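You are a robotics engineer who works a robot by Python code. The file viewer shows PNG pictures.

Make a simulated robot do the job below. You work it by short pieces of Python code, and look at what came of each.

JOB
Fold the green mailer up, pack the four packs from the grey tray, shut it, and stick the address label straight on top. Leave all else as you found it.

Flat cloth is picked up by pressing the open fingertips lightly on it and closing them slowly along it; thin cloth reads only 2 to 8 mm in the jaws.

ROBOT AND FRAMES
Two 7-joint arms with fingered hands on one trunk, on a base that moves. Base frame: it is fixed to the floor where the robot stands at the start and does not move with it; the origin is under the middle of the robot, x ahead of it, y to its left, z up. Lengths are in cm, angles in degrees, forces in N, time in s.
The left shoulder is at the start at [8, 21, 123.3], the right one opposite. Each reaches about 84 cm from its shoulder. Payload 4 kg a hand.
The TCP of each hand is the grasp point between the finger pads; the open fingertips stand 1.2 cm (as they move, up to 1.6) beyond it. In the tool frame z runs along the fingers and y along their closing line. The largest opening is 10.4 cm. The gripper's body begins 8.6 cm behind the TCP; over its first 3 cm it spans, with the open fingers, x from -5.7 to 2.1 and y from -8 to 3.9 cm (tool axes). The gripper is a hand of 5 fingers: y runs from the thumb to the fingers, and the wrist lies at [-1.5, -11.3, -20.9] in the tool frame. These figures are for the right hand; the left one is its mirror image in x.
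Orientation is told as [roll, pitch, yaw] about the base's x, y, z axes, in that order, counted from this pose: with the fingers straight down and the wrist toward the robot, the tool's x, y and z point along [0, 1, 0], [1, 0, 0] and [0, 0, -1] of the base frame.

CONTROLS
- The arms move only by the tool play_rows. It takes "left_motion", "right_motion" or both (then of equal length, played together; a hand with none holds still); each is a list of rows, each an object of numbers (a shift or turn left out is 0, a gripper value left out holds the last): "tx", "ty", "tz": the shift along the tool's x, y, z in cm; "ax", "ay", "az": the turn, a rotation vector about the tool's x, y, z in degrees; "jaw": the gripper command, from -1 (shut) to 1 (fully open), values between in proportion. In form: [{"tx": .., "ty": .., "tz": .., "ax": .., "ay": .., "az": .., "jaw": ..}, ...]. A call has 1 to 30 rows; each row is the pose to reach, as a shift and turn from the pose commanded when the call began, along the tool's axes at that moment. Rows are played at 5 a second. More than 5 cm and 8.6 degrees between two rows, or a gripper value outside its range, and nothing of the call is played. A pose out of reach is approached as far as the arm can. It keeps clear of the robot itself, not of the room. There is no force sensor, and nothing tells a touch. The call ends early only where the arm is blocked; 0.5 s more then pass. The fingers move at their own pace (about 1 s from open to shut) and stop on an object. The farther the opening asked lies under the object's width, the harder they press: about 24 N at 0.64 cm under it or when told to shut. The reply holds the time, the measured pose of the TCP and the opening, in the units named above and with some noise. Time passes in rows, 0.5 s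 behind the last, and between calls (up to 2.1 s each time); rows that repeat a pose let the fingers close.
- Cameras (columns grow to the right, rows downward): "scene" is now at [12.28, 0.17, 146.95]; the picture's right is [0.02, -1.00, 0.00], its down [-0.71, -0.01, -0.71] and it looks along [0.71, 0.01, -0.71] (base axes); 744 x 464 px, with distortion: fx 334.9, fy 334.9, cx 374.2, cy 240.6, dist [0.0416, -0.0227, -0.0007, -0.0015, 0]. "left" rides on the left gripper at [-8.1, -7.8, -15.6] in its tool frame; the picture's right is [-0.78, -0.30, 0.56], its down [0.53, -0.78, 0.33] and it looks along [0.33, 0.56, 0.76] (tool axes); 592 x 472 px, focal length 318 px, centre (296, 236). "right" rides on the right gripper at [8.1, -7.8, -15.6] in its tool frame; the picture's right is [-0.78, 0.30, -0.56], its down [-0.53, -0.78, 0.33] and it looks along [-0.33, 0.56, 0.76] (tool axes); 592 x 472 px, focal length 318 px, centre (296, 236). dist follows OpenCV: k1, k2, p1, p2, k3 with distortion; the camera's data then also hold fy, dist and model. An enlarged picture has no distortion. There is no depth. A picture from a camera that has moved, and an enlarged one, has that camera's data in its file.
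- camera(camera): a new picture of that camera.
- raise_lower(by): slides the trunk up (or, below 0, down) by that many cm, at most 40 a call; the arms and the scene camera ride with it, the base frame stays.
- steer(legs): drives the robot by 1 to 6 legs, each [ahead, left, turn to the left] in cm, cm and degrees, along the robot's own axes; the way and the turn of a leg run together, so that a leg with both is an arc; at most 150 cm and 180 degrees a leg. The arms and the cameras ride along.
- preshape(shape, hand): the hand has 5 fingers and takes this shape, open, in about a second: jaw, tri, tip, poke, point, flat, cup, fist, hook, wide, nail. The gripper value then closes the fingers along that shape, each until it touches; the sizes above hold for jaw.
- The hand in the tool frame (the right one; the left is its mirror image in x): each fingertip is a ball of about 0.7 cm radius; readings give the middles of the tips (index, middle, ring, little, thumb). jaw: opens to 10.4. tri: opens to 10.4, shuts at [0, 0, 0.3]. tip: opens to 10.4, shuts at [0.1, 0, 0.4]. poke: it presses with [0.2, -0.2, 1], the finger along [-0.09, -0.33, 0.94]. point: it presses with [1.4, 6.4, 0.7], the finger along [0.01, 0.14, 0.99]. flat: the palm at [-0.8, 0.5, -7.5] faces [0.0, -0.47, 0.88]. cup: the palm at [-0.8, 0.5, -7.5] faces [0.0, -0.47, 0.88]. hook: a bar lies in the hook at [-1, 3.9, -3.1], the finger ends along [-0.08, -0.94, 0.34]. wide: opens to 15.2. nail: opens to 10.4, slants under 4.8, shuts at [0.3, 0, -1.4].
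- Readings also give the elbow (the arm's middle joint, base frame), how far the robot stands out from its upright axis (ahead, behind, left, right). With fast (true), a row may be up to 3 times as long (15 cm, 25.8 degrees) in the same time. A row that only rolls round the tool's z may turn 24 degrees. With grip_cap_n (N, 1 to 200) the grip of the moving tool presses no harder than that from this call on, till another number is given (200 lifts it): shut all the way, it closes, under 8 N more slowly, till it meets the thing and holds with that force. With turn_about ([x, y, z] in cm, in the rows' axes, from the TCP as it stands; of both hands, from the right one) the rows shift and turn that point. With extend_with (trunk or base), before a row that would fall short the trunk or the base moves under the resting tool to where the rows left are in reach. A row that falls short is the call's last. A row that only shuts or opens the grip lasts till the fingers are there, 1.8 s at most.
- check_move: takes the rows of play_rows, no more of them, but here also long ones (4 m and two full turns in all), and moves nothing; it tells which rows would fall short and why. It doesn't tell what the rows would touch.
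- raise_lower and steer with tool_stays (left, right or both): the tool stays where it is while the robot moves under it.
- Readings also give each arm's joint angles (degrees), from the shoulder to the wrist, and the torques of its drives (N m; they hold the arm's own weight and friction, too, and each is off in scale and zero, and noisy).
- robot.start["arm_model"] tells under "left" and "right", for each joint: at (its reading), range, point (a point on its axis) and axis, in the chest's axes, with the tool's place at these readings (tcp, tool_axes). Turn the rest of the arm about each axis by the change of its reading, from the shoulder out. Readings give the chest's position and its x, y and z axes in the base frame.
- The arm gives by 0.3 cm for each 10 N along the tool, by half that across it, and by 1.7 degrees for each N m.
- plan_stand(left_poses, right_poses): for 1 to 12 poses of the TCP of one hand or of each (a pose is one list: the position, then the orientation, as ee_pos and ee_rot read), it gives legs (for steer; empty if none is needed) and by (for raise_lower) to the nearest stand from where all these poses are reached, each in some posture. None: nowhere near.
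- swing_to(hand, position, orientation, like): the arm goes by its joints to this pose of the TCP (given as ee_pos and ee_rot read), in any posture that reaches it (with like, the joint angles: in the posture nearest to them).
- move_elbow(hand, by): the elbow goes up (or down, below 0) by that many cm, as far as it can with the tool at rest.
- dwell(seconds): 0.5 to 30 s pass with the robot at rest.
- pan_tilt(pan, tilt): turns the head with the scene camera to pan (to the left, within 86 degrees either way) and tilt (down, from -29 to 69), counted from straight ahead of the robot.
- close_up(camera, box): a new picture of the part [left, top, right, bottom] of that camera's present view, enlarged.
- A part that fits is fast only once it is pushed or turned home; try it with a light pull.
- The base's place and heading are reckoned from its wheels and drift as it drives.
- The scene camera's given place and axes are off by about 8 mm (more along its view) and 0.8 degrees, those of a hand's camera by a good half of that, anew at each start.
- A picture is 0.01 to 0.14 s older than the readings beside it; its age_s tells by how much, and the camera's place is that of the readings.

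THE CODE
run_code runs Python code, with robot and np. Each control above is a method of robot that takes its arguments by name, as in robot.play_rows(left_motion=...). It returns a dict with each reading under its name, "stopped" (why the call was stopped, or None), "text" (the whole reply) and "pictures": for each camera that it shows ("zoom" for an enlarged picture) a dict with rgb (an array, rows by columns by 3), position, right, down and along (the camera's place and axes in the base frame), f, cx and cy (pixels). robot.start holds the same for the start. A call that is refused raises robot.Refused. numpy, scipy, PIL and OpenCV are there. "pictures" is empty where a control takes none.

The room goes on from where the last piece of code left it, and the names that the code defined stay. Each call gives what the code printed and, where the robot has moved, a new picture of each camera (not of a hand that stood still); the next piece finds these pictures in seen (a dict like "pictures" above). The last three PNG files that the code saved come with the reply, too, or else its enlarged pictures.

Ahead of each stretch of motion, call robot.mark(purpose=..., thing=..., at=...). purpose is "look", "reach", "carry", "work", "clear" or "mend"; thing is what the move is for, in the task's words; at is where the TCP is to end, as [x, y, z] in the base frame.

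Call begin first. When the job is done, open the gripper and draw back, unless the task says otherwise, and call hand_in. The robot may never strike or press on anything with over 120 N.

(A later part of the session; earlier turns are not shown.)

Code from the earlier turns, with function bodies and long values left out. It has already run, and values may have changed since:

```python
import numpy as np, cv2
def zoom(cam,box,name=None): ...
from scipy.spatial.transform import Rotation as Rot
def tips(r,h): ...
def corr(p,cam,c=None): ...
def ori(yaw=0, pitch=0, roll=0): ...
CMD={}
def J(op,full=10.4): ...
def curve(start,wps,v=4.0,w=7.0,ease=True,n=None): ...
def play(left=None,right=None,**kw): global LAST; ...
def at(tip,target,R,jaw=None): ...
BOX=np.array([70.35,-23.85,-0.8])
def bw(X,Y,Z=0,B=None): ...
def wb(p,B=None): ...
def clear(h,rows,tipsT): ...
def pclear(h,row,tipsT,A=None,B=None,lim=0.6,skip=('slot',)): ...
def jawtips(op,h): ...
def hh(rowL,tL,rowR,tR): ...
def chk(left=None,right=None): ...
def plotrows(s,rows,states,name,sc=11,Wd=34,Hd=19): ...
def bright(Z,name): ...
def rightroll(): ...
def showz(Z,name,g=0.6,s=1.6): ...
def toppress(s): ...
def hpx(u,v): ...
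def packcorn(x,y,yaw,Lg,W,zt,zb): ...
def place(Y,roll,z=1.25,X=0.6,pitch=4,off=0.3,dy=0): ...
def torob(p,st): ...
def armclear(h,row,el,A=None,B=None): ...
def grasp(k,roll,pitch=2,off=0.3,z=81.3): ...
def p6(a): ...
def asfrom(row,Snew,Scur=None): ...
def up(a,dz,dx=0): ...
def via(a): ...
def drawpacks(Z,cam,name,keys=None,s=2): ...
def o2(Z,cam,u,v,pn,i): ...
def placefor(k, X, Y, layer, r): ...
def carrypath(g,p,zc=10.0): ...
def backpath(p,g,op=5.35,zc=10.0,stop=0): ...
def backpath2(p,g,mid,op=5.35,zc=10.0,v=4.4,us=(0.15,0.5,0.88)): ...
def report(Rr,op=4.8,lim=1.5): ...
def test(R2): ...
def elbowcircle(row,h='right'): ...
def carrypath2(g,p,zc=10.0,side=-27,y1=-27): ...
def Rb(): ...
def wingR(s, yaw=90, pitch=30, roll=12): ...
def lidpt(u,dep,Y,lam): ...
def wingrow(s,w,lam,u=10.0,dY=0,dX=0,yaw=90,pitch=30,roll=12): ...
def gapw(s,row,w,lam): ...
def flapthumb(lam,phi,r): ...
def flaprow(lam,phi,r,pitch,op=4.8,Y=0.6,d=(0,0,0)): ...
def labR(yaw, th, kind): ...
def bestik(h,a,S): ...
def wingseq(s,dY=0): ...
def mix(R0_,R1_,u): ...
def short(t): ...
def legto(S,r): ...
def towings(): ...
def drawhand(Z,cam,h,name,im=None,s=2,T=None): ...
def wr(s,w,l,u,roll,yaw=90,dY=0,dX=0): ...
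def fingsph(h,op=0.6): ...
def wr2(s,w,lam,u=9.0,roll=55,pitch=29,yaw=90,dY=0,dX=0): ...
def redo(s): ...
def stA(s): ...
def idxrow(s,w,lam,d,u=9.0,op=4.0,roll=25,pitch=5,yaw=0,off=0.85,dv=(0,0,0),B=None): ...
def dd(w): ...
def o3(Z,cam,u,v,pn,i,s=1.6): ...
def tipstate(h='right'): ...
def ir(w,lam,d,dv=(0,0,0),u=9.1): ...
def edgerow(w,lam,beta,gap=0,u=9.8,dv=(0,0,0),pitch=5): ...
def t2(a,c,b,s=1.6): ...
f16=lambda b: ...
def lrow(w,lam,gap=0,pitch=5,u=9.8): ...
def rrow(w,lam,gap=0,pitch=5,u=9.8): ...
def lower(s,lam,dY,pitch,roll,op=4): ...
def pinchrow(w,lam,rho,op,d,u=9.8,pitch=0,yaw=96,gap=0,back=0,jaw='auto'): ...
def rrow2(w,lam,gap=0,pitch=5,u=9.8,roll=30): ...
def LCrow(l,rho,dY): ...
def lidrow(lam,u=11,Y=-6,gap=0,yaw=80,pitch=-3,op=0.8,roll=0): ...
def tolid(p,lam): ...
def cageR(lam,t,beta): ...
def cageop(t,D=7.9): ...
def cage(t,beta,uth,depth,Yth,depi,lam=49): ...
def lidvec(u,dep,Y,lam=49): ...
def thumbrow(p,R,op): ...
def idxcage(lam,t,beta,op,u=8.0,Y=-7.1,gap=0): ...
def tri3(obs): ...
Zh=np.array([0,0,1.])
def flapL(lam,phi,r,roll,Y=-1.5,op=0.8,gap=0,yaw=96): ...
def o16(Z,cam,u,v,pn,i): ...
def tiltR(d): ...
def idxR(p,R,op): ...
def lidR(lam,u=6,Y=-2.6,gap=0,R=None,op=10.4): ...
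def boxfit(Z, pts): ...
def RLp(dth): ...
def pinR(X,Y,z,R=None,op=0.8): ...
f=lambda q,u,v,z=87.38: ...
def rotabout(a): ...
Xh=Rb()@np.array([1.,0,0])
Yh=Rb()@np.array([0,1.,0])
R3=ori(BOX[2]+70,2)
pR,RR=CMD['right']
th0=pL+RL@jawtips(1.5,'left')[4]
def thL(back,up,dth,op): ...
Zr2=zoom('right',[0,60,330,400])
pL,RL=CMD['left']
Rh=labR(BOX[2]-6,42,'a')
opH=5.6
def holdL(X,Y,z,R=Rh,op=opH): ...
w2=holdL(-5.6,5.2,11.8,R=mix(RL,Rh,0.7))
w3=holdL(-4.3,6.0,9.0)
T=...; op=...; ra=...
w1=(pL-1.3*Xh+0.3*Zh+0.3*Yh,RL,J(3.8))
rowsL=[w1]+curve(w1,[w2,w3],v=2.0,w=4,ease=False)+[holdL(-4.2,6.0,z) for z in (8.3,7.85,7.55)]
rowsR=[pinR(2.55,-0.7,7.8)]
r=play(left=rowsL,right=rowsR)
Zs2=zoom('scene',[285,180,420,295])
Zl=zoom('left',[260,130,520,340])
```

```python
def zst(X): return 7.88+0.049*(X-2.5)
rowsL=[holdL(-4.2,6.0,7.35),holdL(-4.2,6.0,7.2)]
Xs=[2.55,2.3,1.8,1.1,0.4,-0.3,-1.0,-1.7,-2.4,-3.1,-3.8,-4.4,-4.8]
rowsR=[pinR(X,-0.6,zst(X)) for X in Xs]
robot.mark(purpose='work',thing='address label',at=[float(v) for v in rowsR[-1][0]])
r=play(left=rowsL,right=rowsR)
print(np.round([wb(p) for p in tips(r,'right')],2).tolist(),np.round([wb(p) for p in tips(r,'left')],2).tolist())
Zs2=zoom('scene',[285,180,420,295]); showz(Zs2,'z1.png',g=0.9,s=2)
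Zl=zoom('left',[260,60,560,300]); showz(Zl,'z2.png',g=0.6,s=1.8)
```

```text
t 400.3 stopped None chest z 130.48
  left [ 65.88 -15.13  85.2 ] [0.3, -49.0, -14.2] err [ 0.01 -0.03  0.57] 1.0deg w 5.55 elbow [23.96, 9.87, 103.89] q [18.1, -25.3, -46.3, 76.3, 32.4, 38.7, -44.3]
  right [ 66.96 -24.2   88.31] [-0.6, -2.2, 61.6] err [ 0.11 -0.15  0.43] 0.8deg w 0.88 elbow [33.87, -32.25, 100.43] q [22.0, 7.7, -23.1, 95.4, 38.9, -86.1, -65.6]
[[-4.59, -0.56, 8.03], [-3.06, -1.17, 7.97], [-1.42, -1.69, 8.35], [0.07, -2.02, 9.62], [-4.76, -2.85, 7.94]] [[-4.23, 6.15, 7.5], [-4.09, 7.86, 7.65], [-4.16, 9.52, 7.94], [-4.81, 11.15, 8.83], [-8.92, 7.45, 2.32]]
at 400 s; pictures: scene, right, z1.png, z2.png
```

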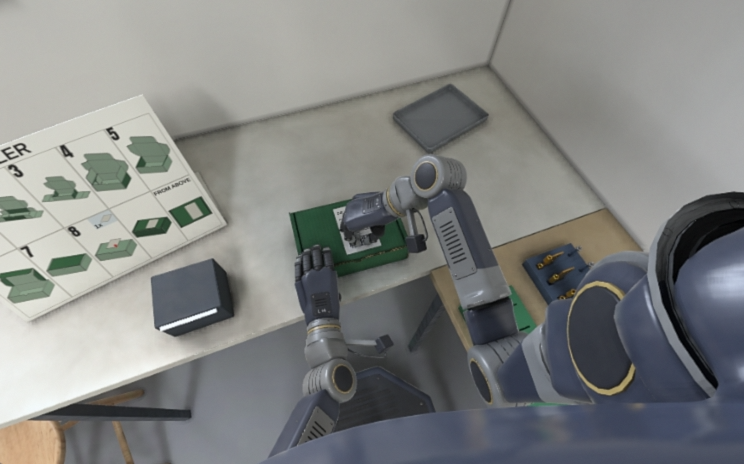

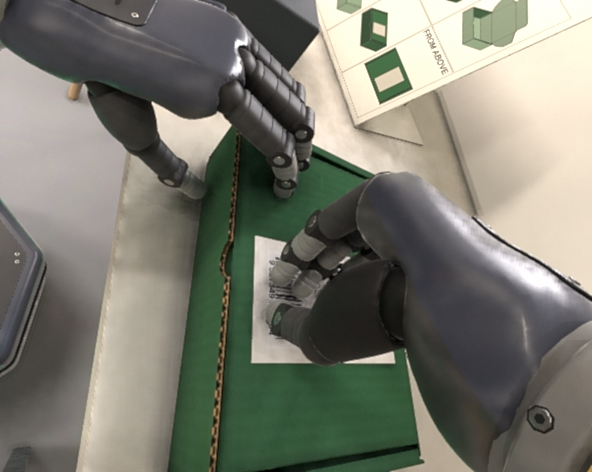

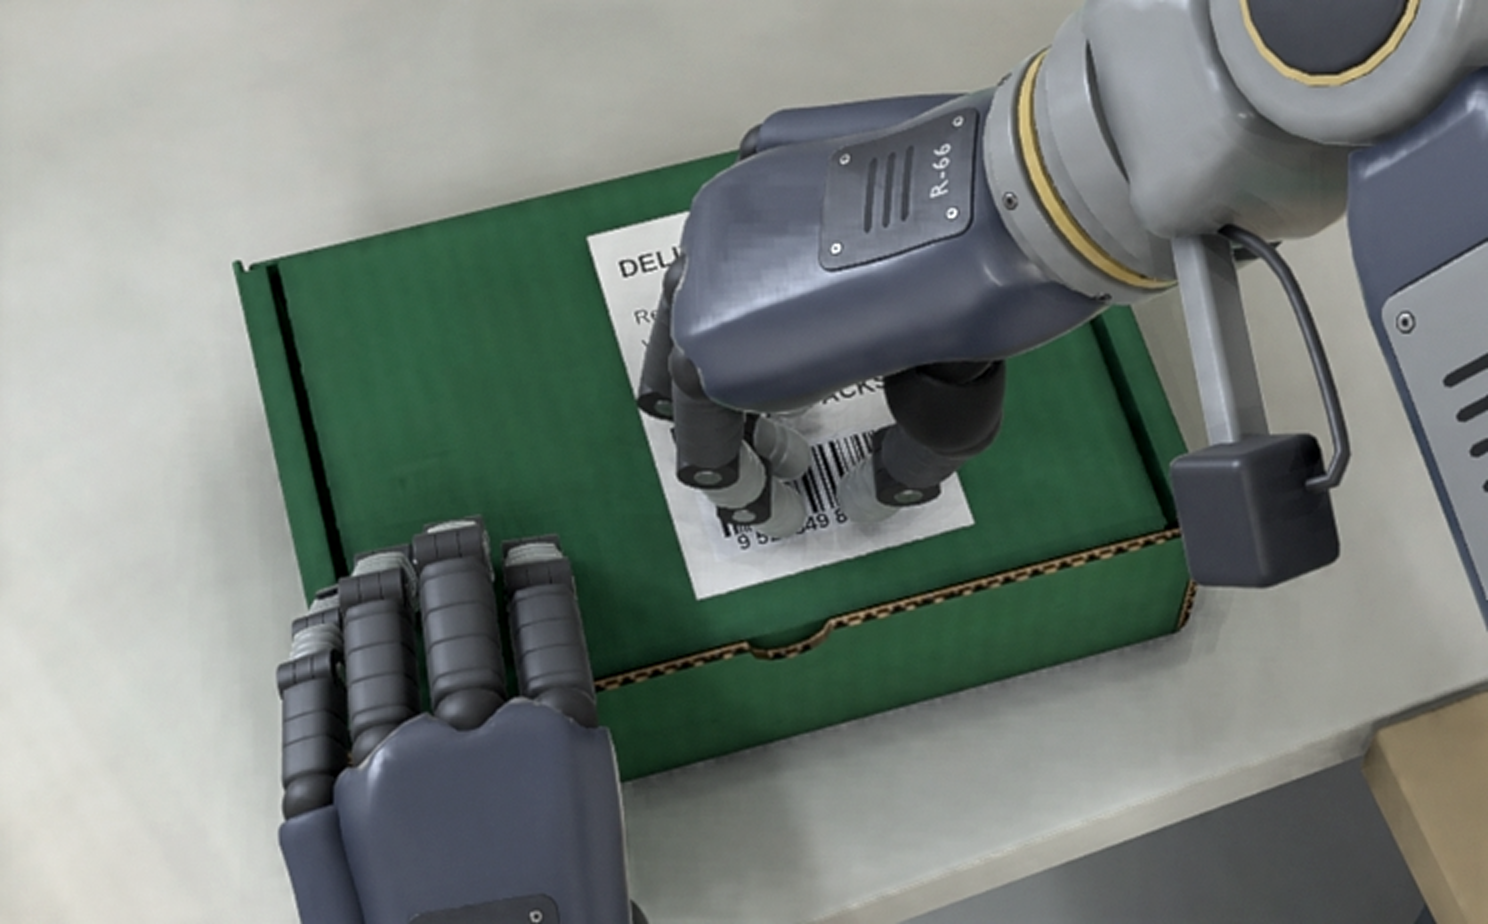

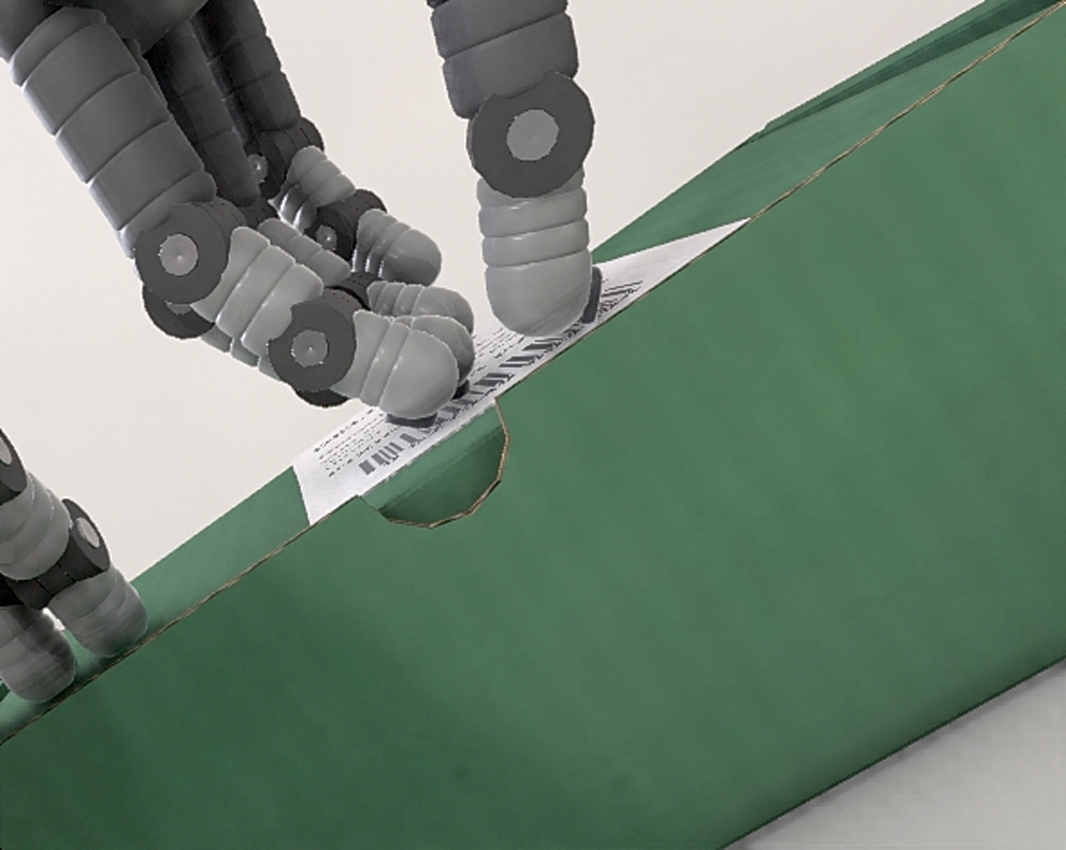

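```python
R4=ori(BOX[2]+82,0.8)
def zs2(X): return 7.95+0.04*(X-2.5)
rowsR=[pinR(-4.8,-0.2,8.1,R=mix(R3,R4,0.3),op=2.4),pinR(-4.9,0.5,8.25,R=mix(R3,R4,0.7),op=4.3),pinR(-5.0,1.0,8.05,R=R4,op=4.3),pinR(-5.0,1.05,zs2(-5.0),R=R4,op=4.3)]
rowsR+=[pinR(X,1.05,zs2(X),R=R4,op=4.3) for X in (-4.7,-4.0,-3.1,-2.2,-1.3,-0.4,0.5,1.4,2.3,3.2,3.9,4.4,4.7)]
tl=np.array(r['left_fingertips'])
print(min(hh(CMD['left'],tl,x,jawtips(4.3,'right'))[0] for x in rowsR),np.round([wb(rowsR[3][0]+R4@t) for t in jawtips(4.3,'right')],2).tolist())
t_=chk(right=rowsR);print(t_)
if t_.startswith('every'):
    robot.mark(purpose='work',thing='address label',at=[float(v) for v in rowsR[-1][0]])
    r=play(right=rowsR)
    print(np.round([wb(p) for p in tips(r,'right')],2).tolist())
    Zs2=zoom('scene',[285,180,420,295]); showz(Zs2,'z1.png',g=0.9,s=2)
    Zl=zoom('left',[290,70,500,240]); showz(Zl,'z2.png',g=0.6,s=1.8)
```

```text
1.9 [[-4.98, 1.26, 7.65], [-3.32, 1.03, 7.65], [-1.6, 0.87, 8.05], [-0.16, 0.69, 9.25], [-5.2, -4.58, 7.67]]
every row is in reach
t 404.2 stopped None chest z 130.48
  right [ 76.21 -25.29  88.51] [0.1, -0.8, 74.1] err [-0.06  0.08  0.11] 0.1deg w 4.3 elbow [44.86, -36.62, 103.67] q [14.7, 31.5, -23.0, 67.7, 48.3, -86.8, -74.1]
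[[4.65, 1.31, 8.17], [6.29, 1.16, 8.14], [8.03, 0.9, 8.5], [9.57, 0.83, 9.72], [4.3, -4.45, 8.2]]
at 404 s; pictures: scene, right, z1.png, z2.png
```

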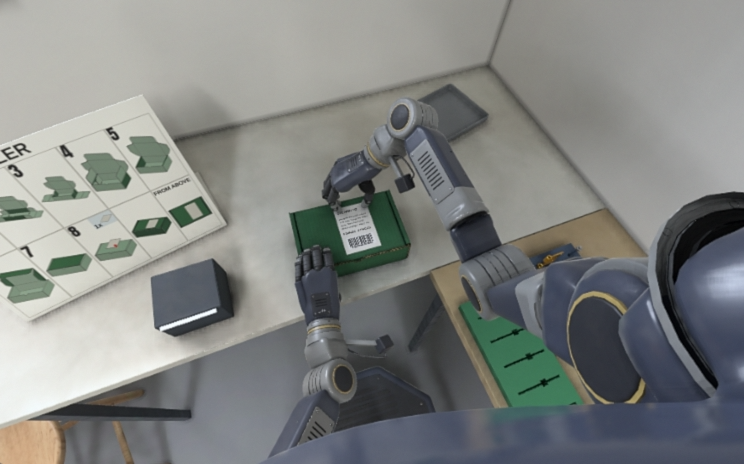

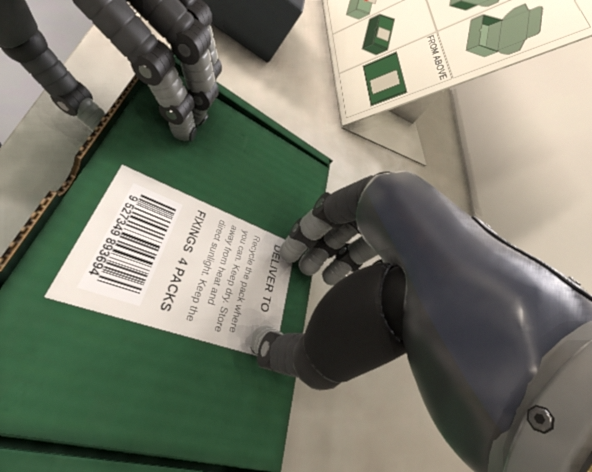

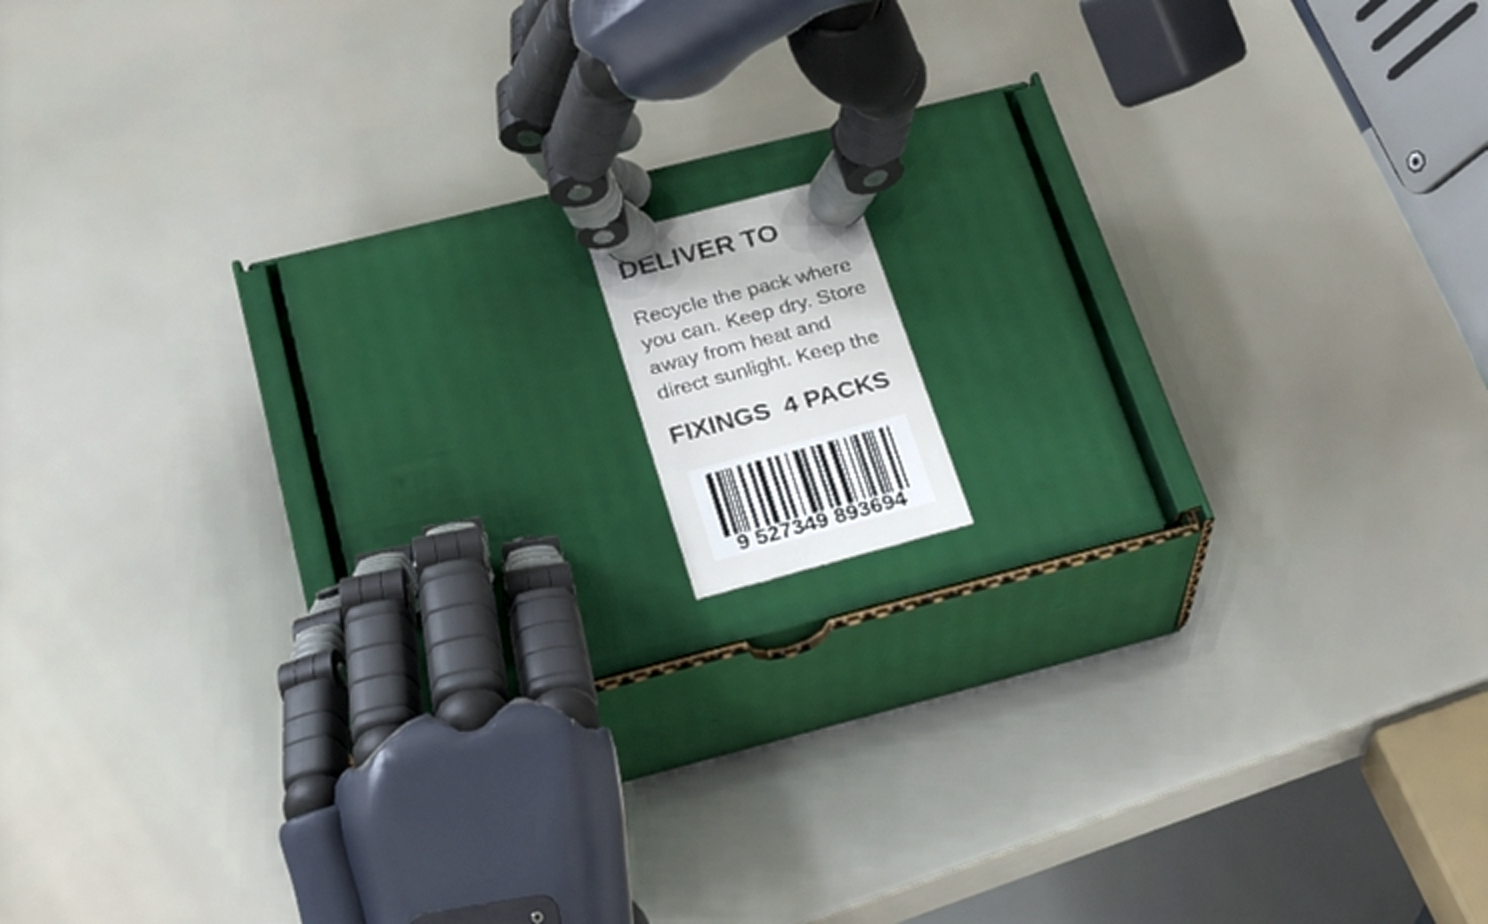

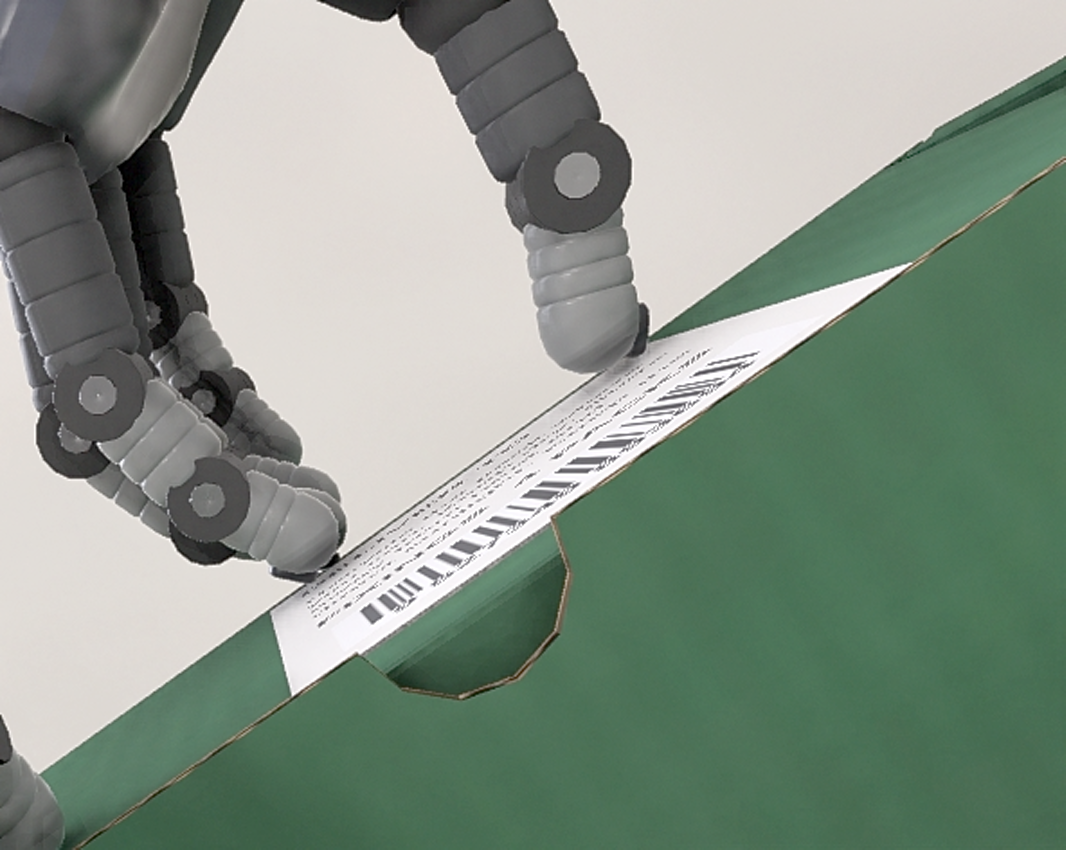

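```python
R5=Rot.from_rotvec(-Yh*np.radians(4)).as_matrix()@ori(BOX[2]+84,0.0)
print(np.round([wb(pinR(4.6,1.05,7.7,R=R5,op=4.3)[0]+R5@t) for t in jawtips(4.3,'right')],2).tolist())
rowsR=[pinR(4.65,1.05,7.95,R=mix(R4,R5,0.6),op=4.3),pinR(4.6,1.05,7.75,R=R5,op=4.3),pinR(4.6,1.05,7.62,R=R5,op=4.3)]
r=play(right=rowsR)
print(np.round([wb(p) for p in tips(r,'right')],2).tolist())
Zl=zoom('left',[290,70,500,240]); showz(Zl,'z2.png',g=0.6,s=1.8)
```

```text
[[4.62, 1.26, 7.7], [6.29, 1.09, 7.82], [7.97, 0.99, 8.34], [9.33, 0.88, 9.63], [4.6, -4.59, 7.8]]
t 405.3 stopped None chest z 130.49
  right [ 76.28 -25.49  88.48] [-4.0, -0.5, 75.8] err [ 0.03 -0.14  0.44] 0.3deg w 4.35 elbow [44.21, -36.56, 103.21] q [15.3, 29.6, -23.6, 70.6, 47.1, -85.3, -77.0]
[[4.69, 1.11, 8.08], [6.33, 1.0, 8.17], [8.04, 0.8, 8.65], [9.5, 0.79, 9.98], [4.79, -4.77, 8.15]]
at 405 s; pictures: scene, right, z2.png
```

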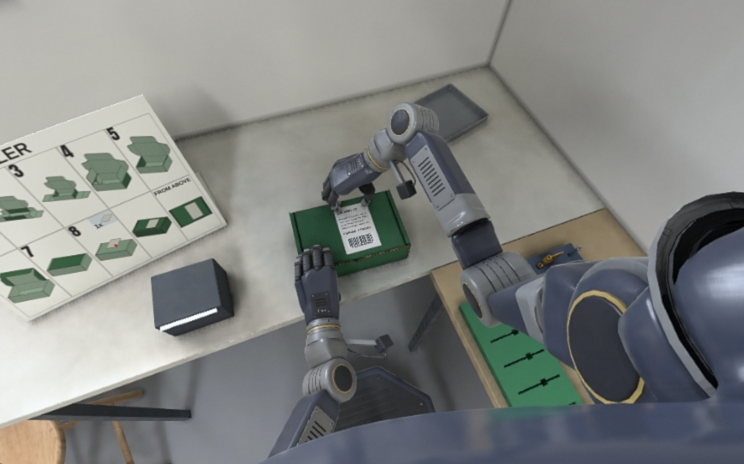

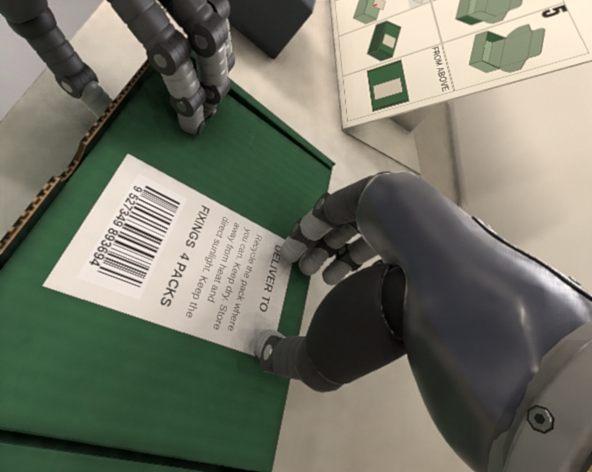

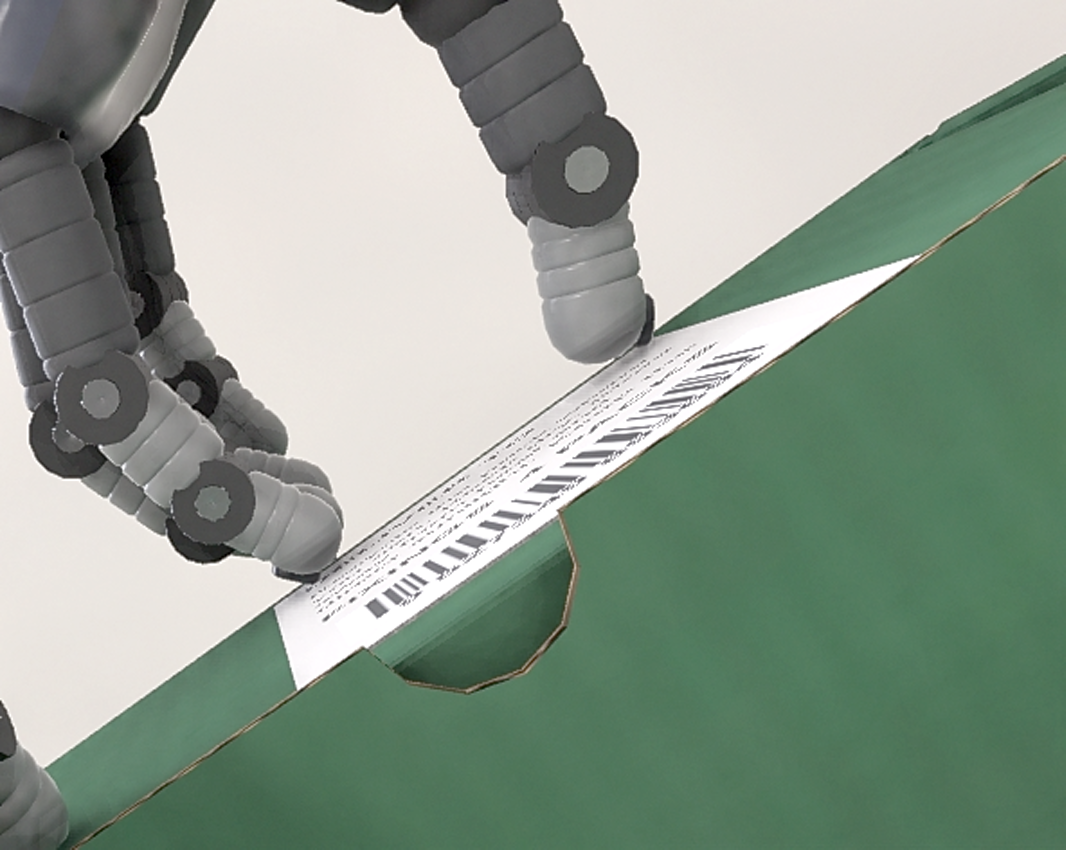

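```python
pR,RR=CMD['right'];pL,RL=CMD['left']
rowsR=[(pR+z*Zh,RR,J(4.3)) for z in (0.7,1.8)]
endR=(np.array([66.0,-42.0,101.0]),ori(45,8),1.0)
rowsR+=curve(rowsR[-1],[(pR+6.5*Zh-3*Yh-0.5*Xh,mix(RR,endR[1],0.15),1.0),endR],v=3.0,w=6)
rowsL=[(pL+z*Zh,RL,J(opH)) for z in (0.2,0.7,1.6)]
endL=(np.array([55.0,-6.0,95.0]),RL,1.0)
rowsL+=curve(rowsL[-1],[(pL+4.5*Zh-3.5*Xh+0.8*Yh,RL,J(opH)),endL],v=2.5,w=6)
clear('left',rowsL,jawtips(10.4,'left'));clear('right',rowsR,jawtips(10.4,'right'))
for x in rowsL:
    op=(x[2]+1)/2*10.4;T=jawtips(op,'left');print(round(op,1),np.round(x[0]+x[1]@T[4],1),pclear('left',x,T,lim=0.6))
t_=chk(left=rowsL,right=rowsR);print(t_)
if t_.startswith('every'):
    robot.mark(purpose='clear',thing='green mailer',at=[float(v) for v in endR[0]])
    r=play(left=rowsL,right=rowsR,grip_cap_n=200)
    Zs2=zoom('scene',[280,175,425,300]); showz(Zs2,'z1.png',g=0.9,s=2)
```

```text
left {'disp': np.float64(13.3), 'board': np.float64(16.3), 'rack': np.float64(33.8)} lowest -0.55
right {'disp': np.float64(23.9), 'board': np.float64(21.0), 'rack': np.float64(18.1)} lowest 7.64
5.6 [ 63.8 -14.6  82. ] ['lid:tip1 -0.8', 'efL:tip3 0.6', 'wL:tip2 0.1', 'oL:tip3 0.3', 'iL:tip3 0.1']
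5.6 [ 63.8 -14.6  82.5] ['lid:tip1 -0.3', 'wL:tip2 0.3']
5.6 [ 63.8 -14.6  83.4] ['lid:tip1 0.6']
5.6 [ 63.1 -14.4  84. ] []
5.6 [ 61.7 -13.9  85.2] []
10.4 [ 58.6 -12.8  84.7] []
10.4 [ 57.  -11.8  85.9] []
10.4 [ 55.6 -10.5  87.1] []
10.4 [54.2 -9.1 88.2] []
10.4 [52.8 -7.4 89.3] []
10.4 [51.8 -5.9 90. ] []
10.4 [51.3 -5.1 90.3] []
every row is in reach
t 408.2 stopped None chest z 130.37
  left [55.02 -6.18 95.2 ] [0.0, -48.3, -14.0] err [ 0.02 -0.18  0.2 ] 0.3deg w 9.83 elbow [13.57, 19.06, 114.86] q [-8.0, -55.9, -25.6, 108.9, 28.2, 39.5, -43.0]
  right [ 65.98 -42.11 100.98] [0.2, -8.2, 45.0] err [-0.02 -0.11 -0.02] 0.3deg w 10.36 elbow [38.43, -37.87, 101.71] q [39.8, 22.7, -6.6, 101.1, 51.8, -110.0, -61.7]
at 408 s; pictures: scene, right, left, z1.png
```

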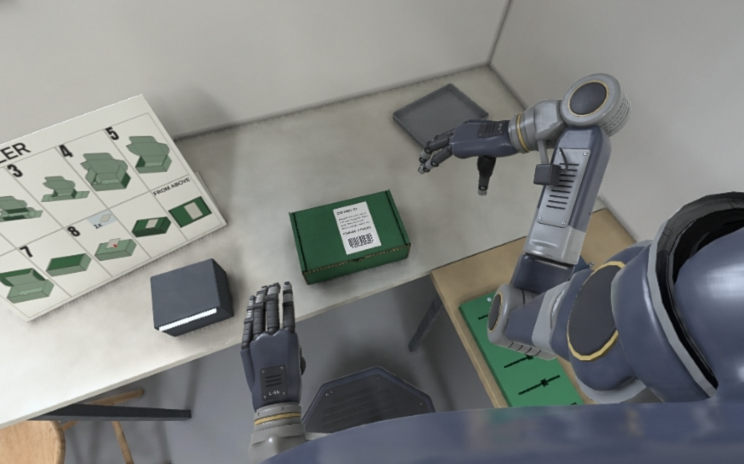

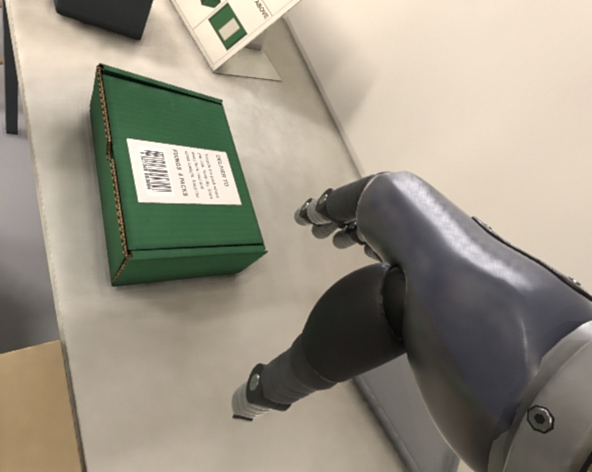

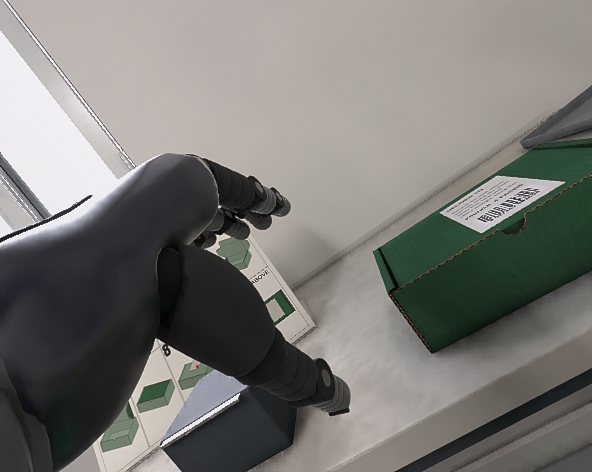

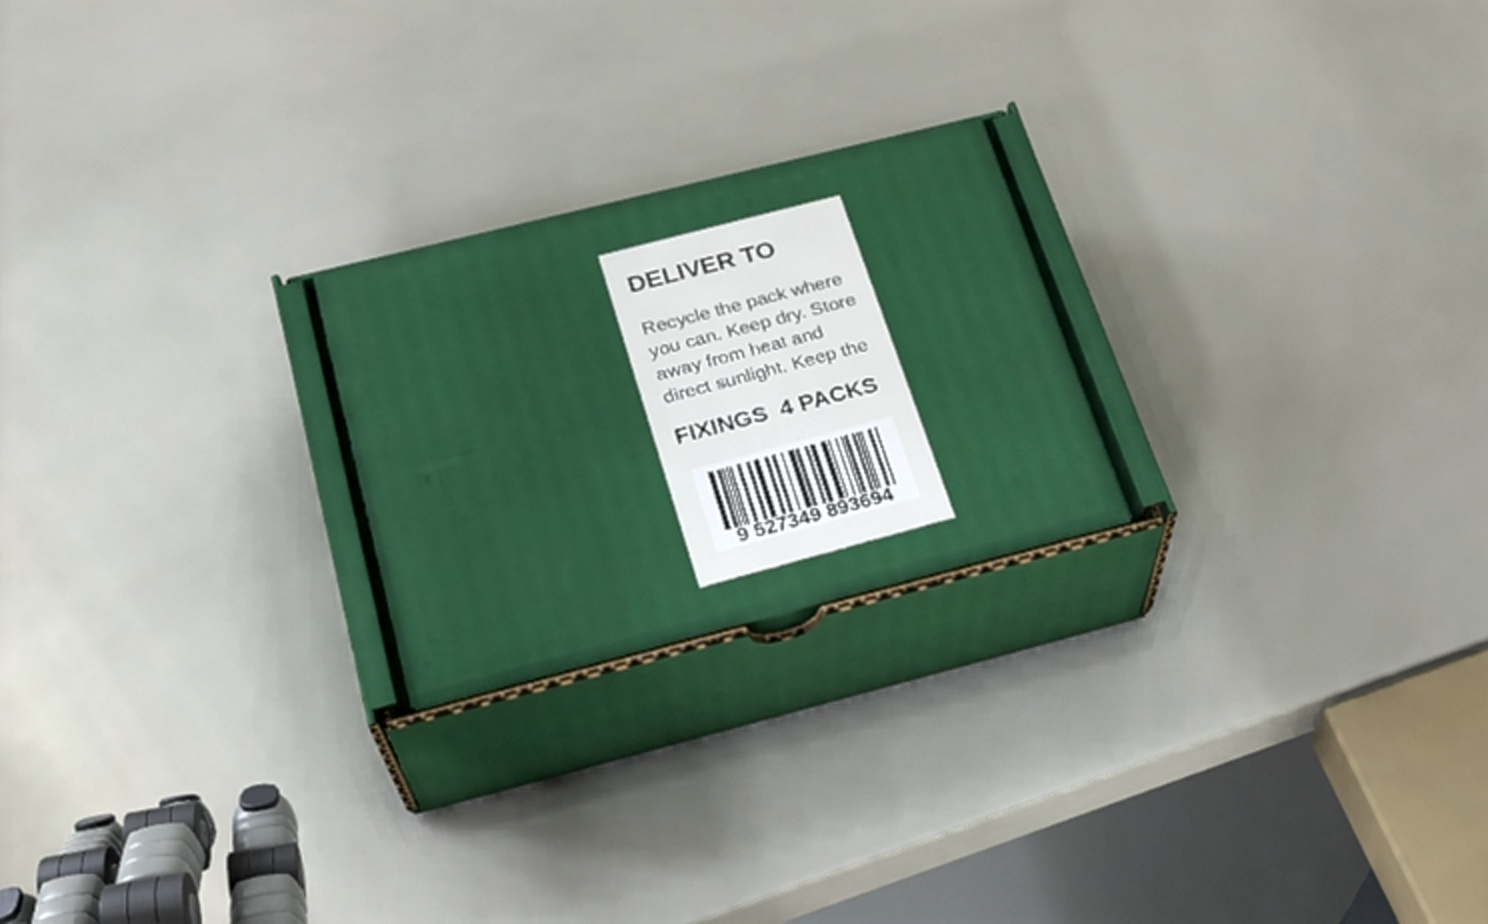

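```python
B1=boxfit(Zs2,[(273,277,7.45,11.62,7.35),(370,726,-7.45,11.62,7.35),(1177,513,-7.45,-11.62,7.35),(1014,102,7.45,-11.62,7.35),(416,812,-7.45,11.5,0),(1147,616,-7.45,-11.5,0)]);BOX[:]=B1
qs=corr(Zs2,'scene')
C=[f(qs,598,255,87.3),f(qs,839,195,87.3),f(qs,956,517,86.95),f(qs,699,588,86.95)];print([c.tolist() for c in C])
print('angles',[round(float(np.degrees(np.arctan2(*(a-b)[[1,0]]))),1) for a,b in [(C[0],C[3]),(C[1],C[2])]],[round(float(np.degrees(np.arctan2((a-b)[0],(b-a)[1]))),1) for a,b in [(C[1],C[0]),(C[2],C[3])]])
Zl=zoom('left',[400,130,592,280]); showz(Zl,'z1.png',g=0.6,s=2)
Zr=zoom('right',[70,50,290,300]); showz(Zr,'z2.png',g=0.8,s=2)
Zt=zoom('scene',[380,60,640,420]); showz(Zt,'z3.png',g=0.9,s=1.6)
```

```text
[ 71.5  -23.02  -7.76] 0.13
[[5.6, 2.18, 7.3], [5.68, -5.41, 7.3], [-5.73, -5.64, 6.95], [-5.85, 2.01, 6.95]]
angles [0.9, 1.2] [0.6, 0.9]
at 408 s; pictures: z1.png, z2.png, z3.png
```

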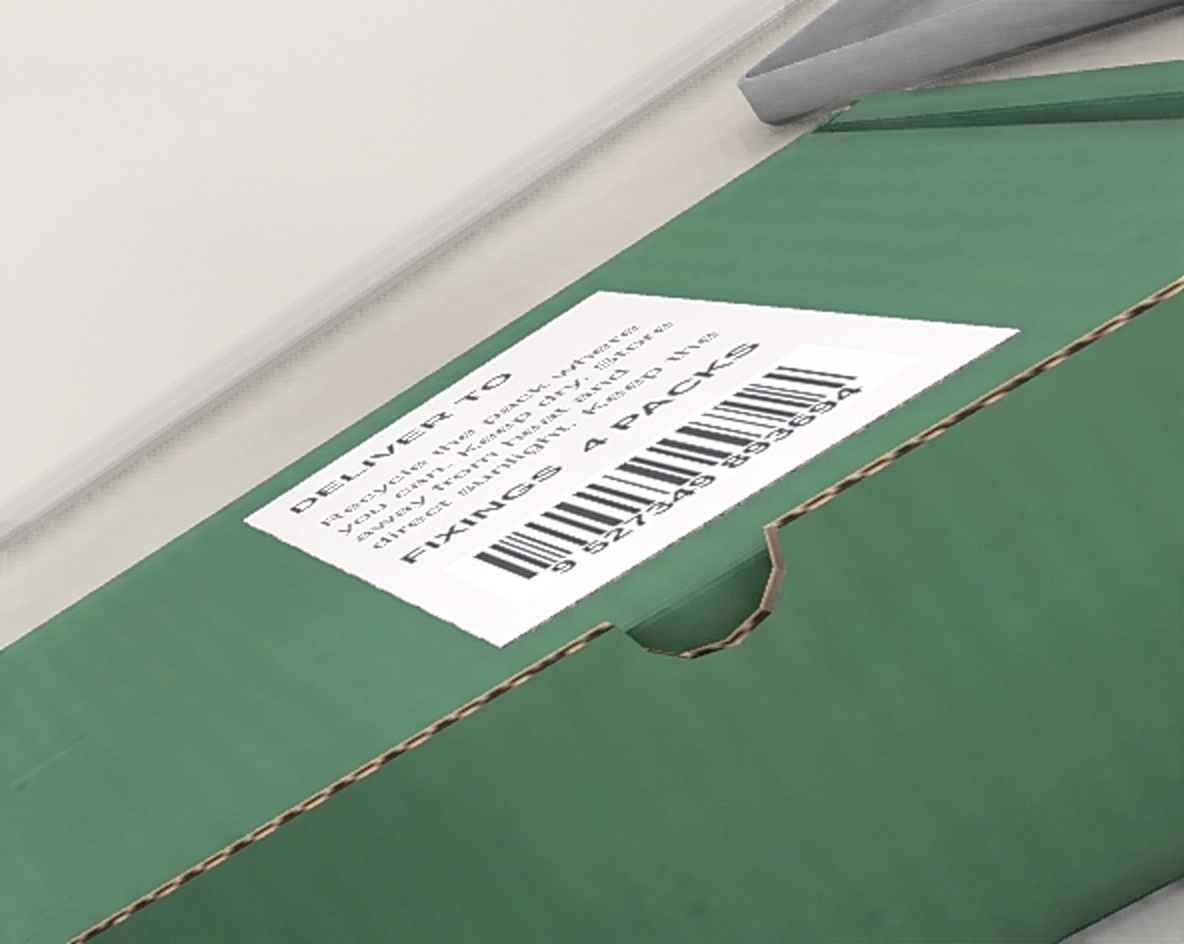

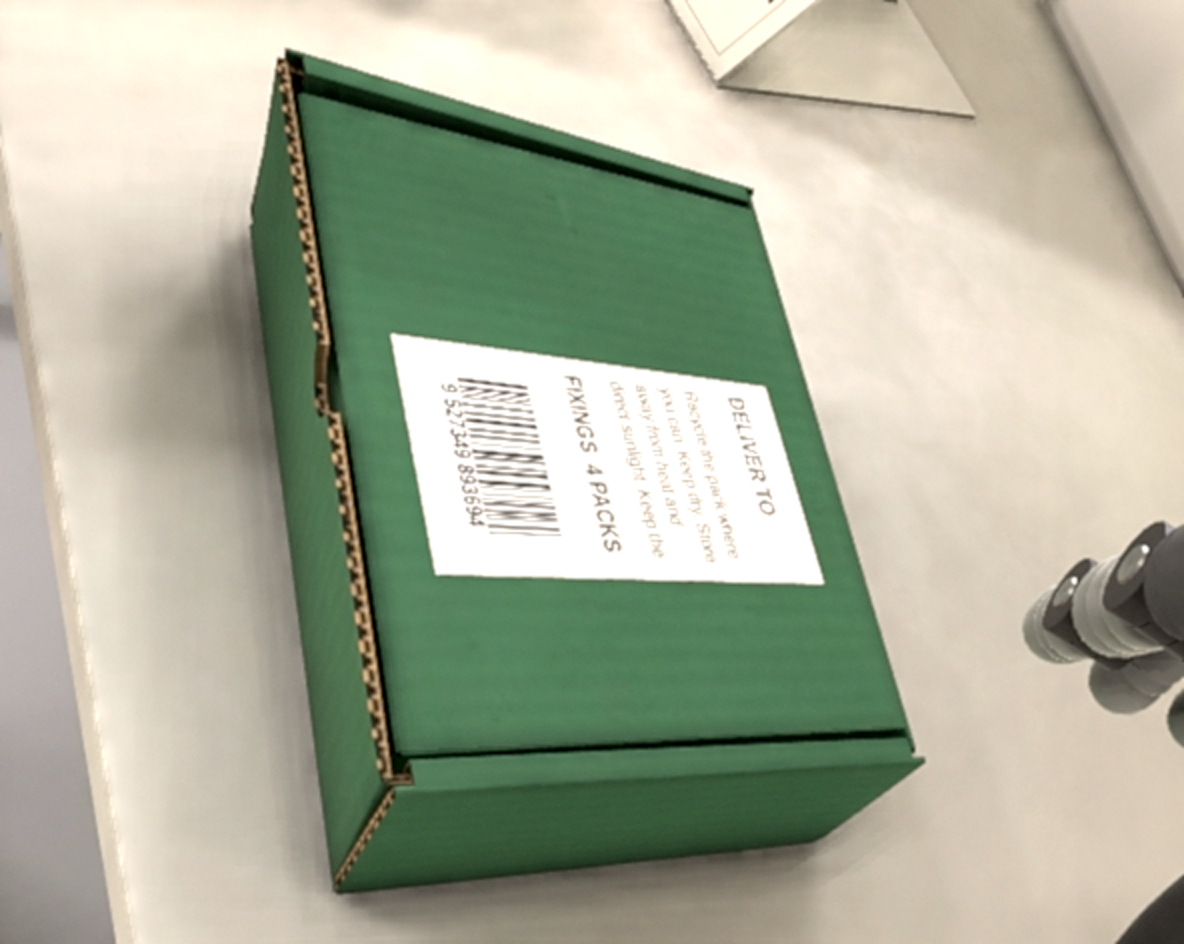

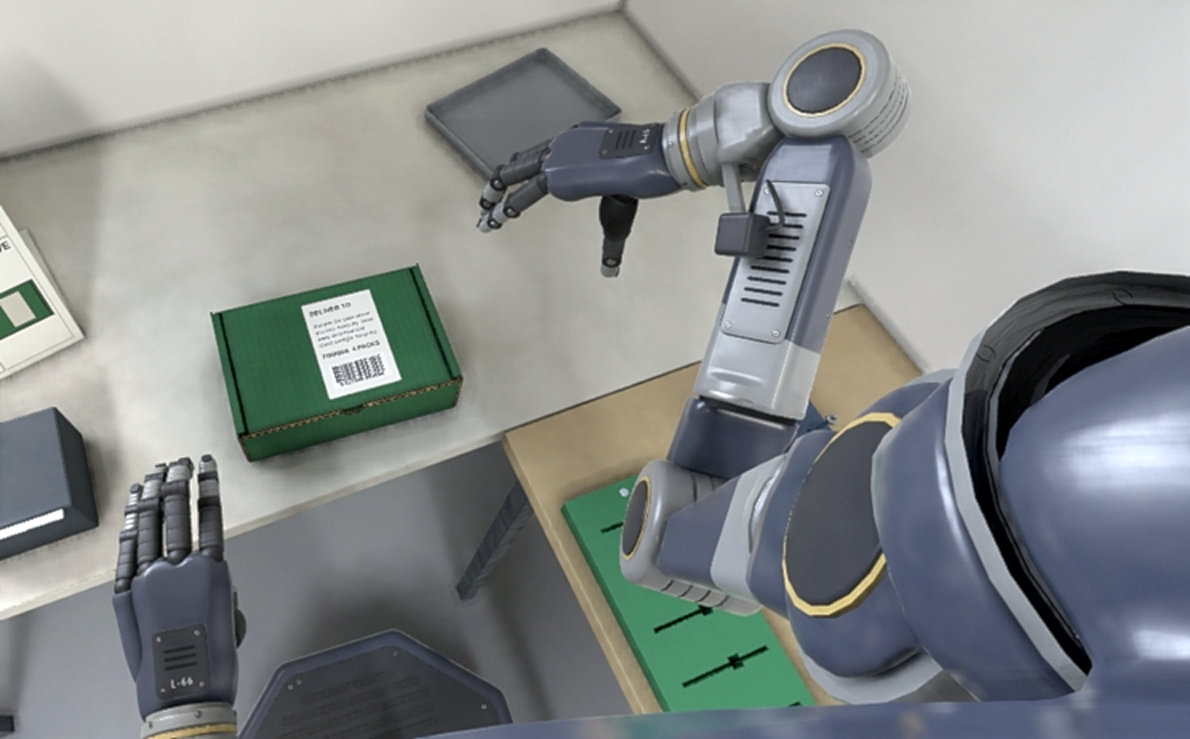

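```python
a=np.asarray(Zs2['rgb']).astype(np.float32).mean(2)
robot.dwell(seconds=4)
Zf=zoom('scene',[280,175,425,300]); showz(Zf,'z1.png',g=0.9,s=1.6)
b=np.asarray(Zf['rgb']).astype(np.float32).mean(2)
print(cv2.phaseCorrelate(a[90:310,280:500].copy(),b[90:310,280:500].copy()))
```

```text
((0.49074865123442635, 0.5048099292424979), 0.9753466826262297)
at 412 s; pictures: scene, z1.png
```

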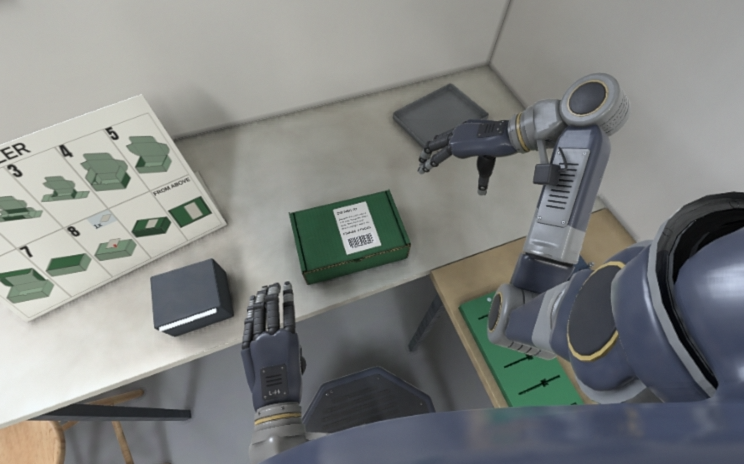

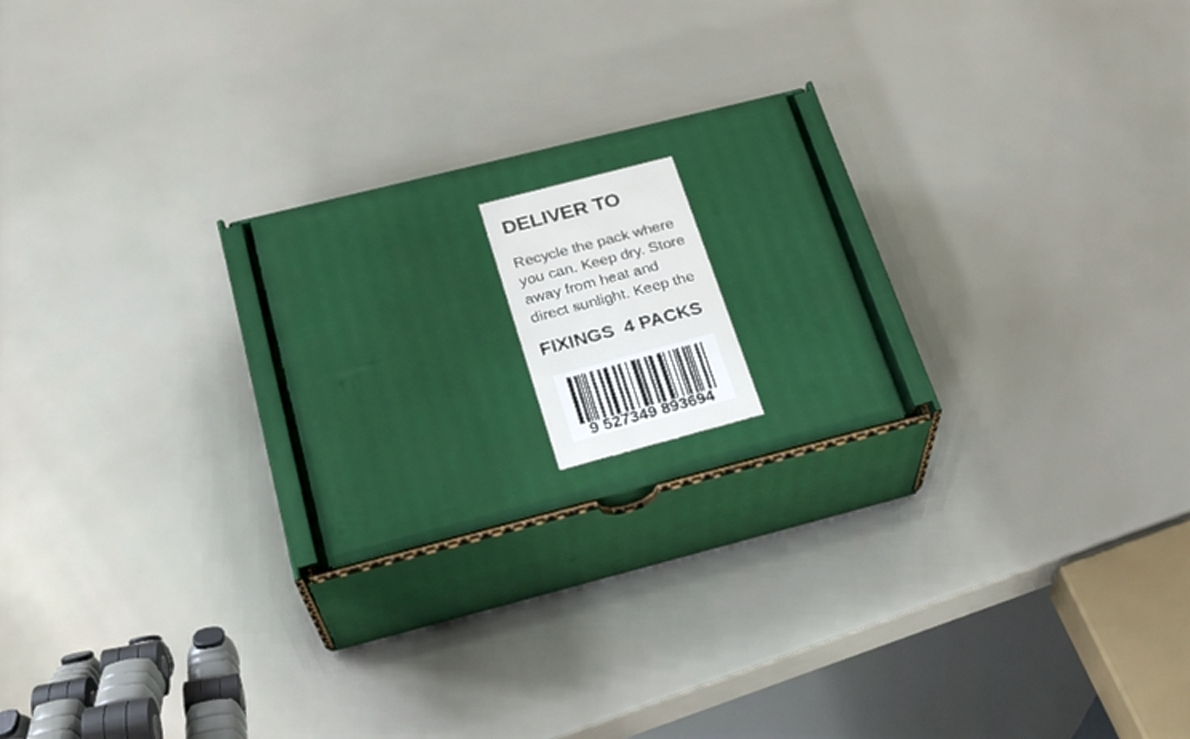

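Request:
hand_in()

```text
Handed in.
```

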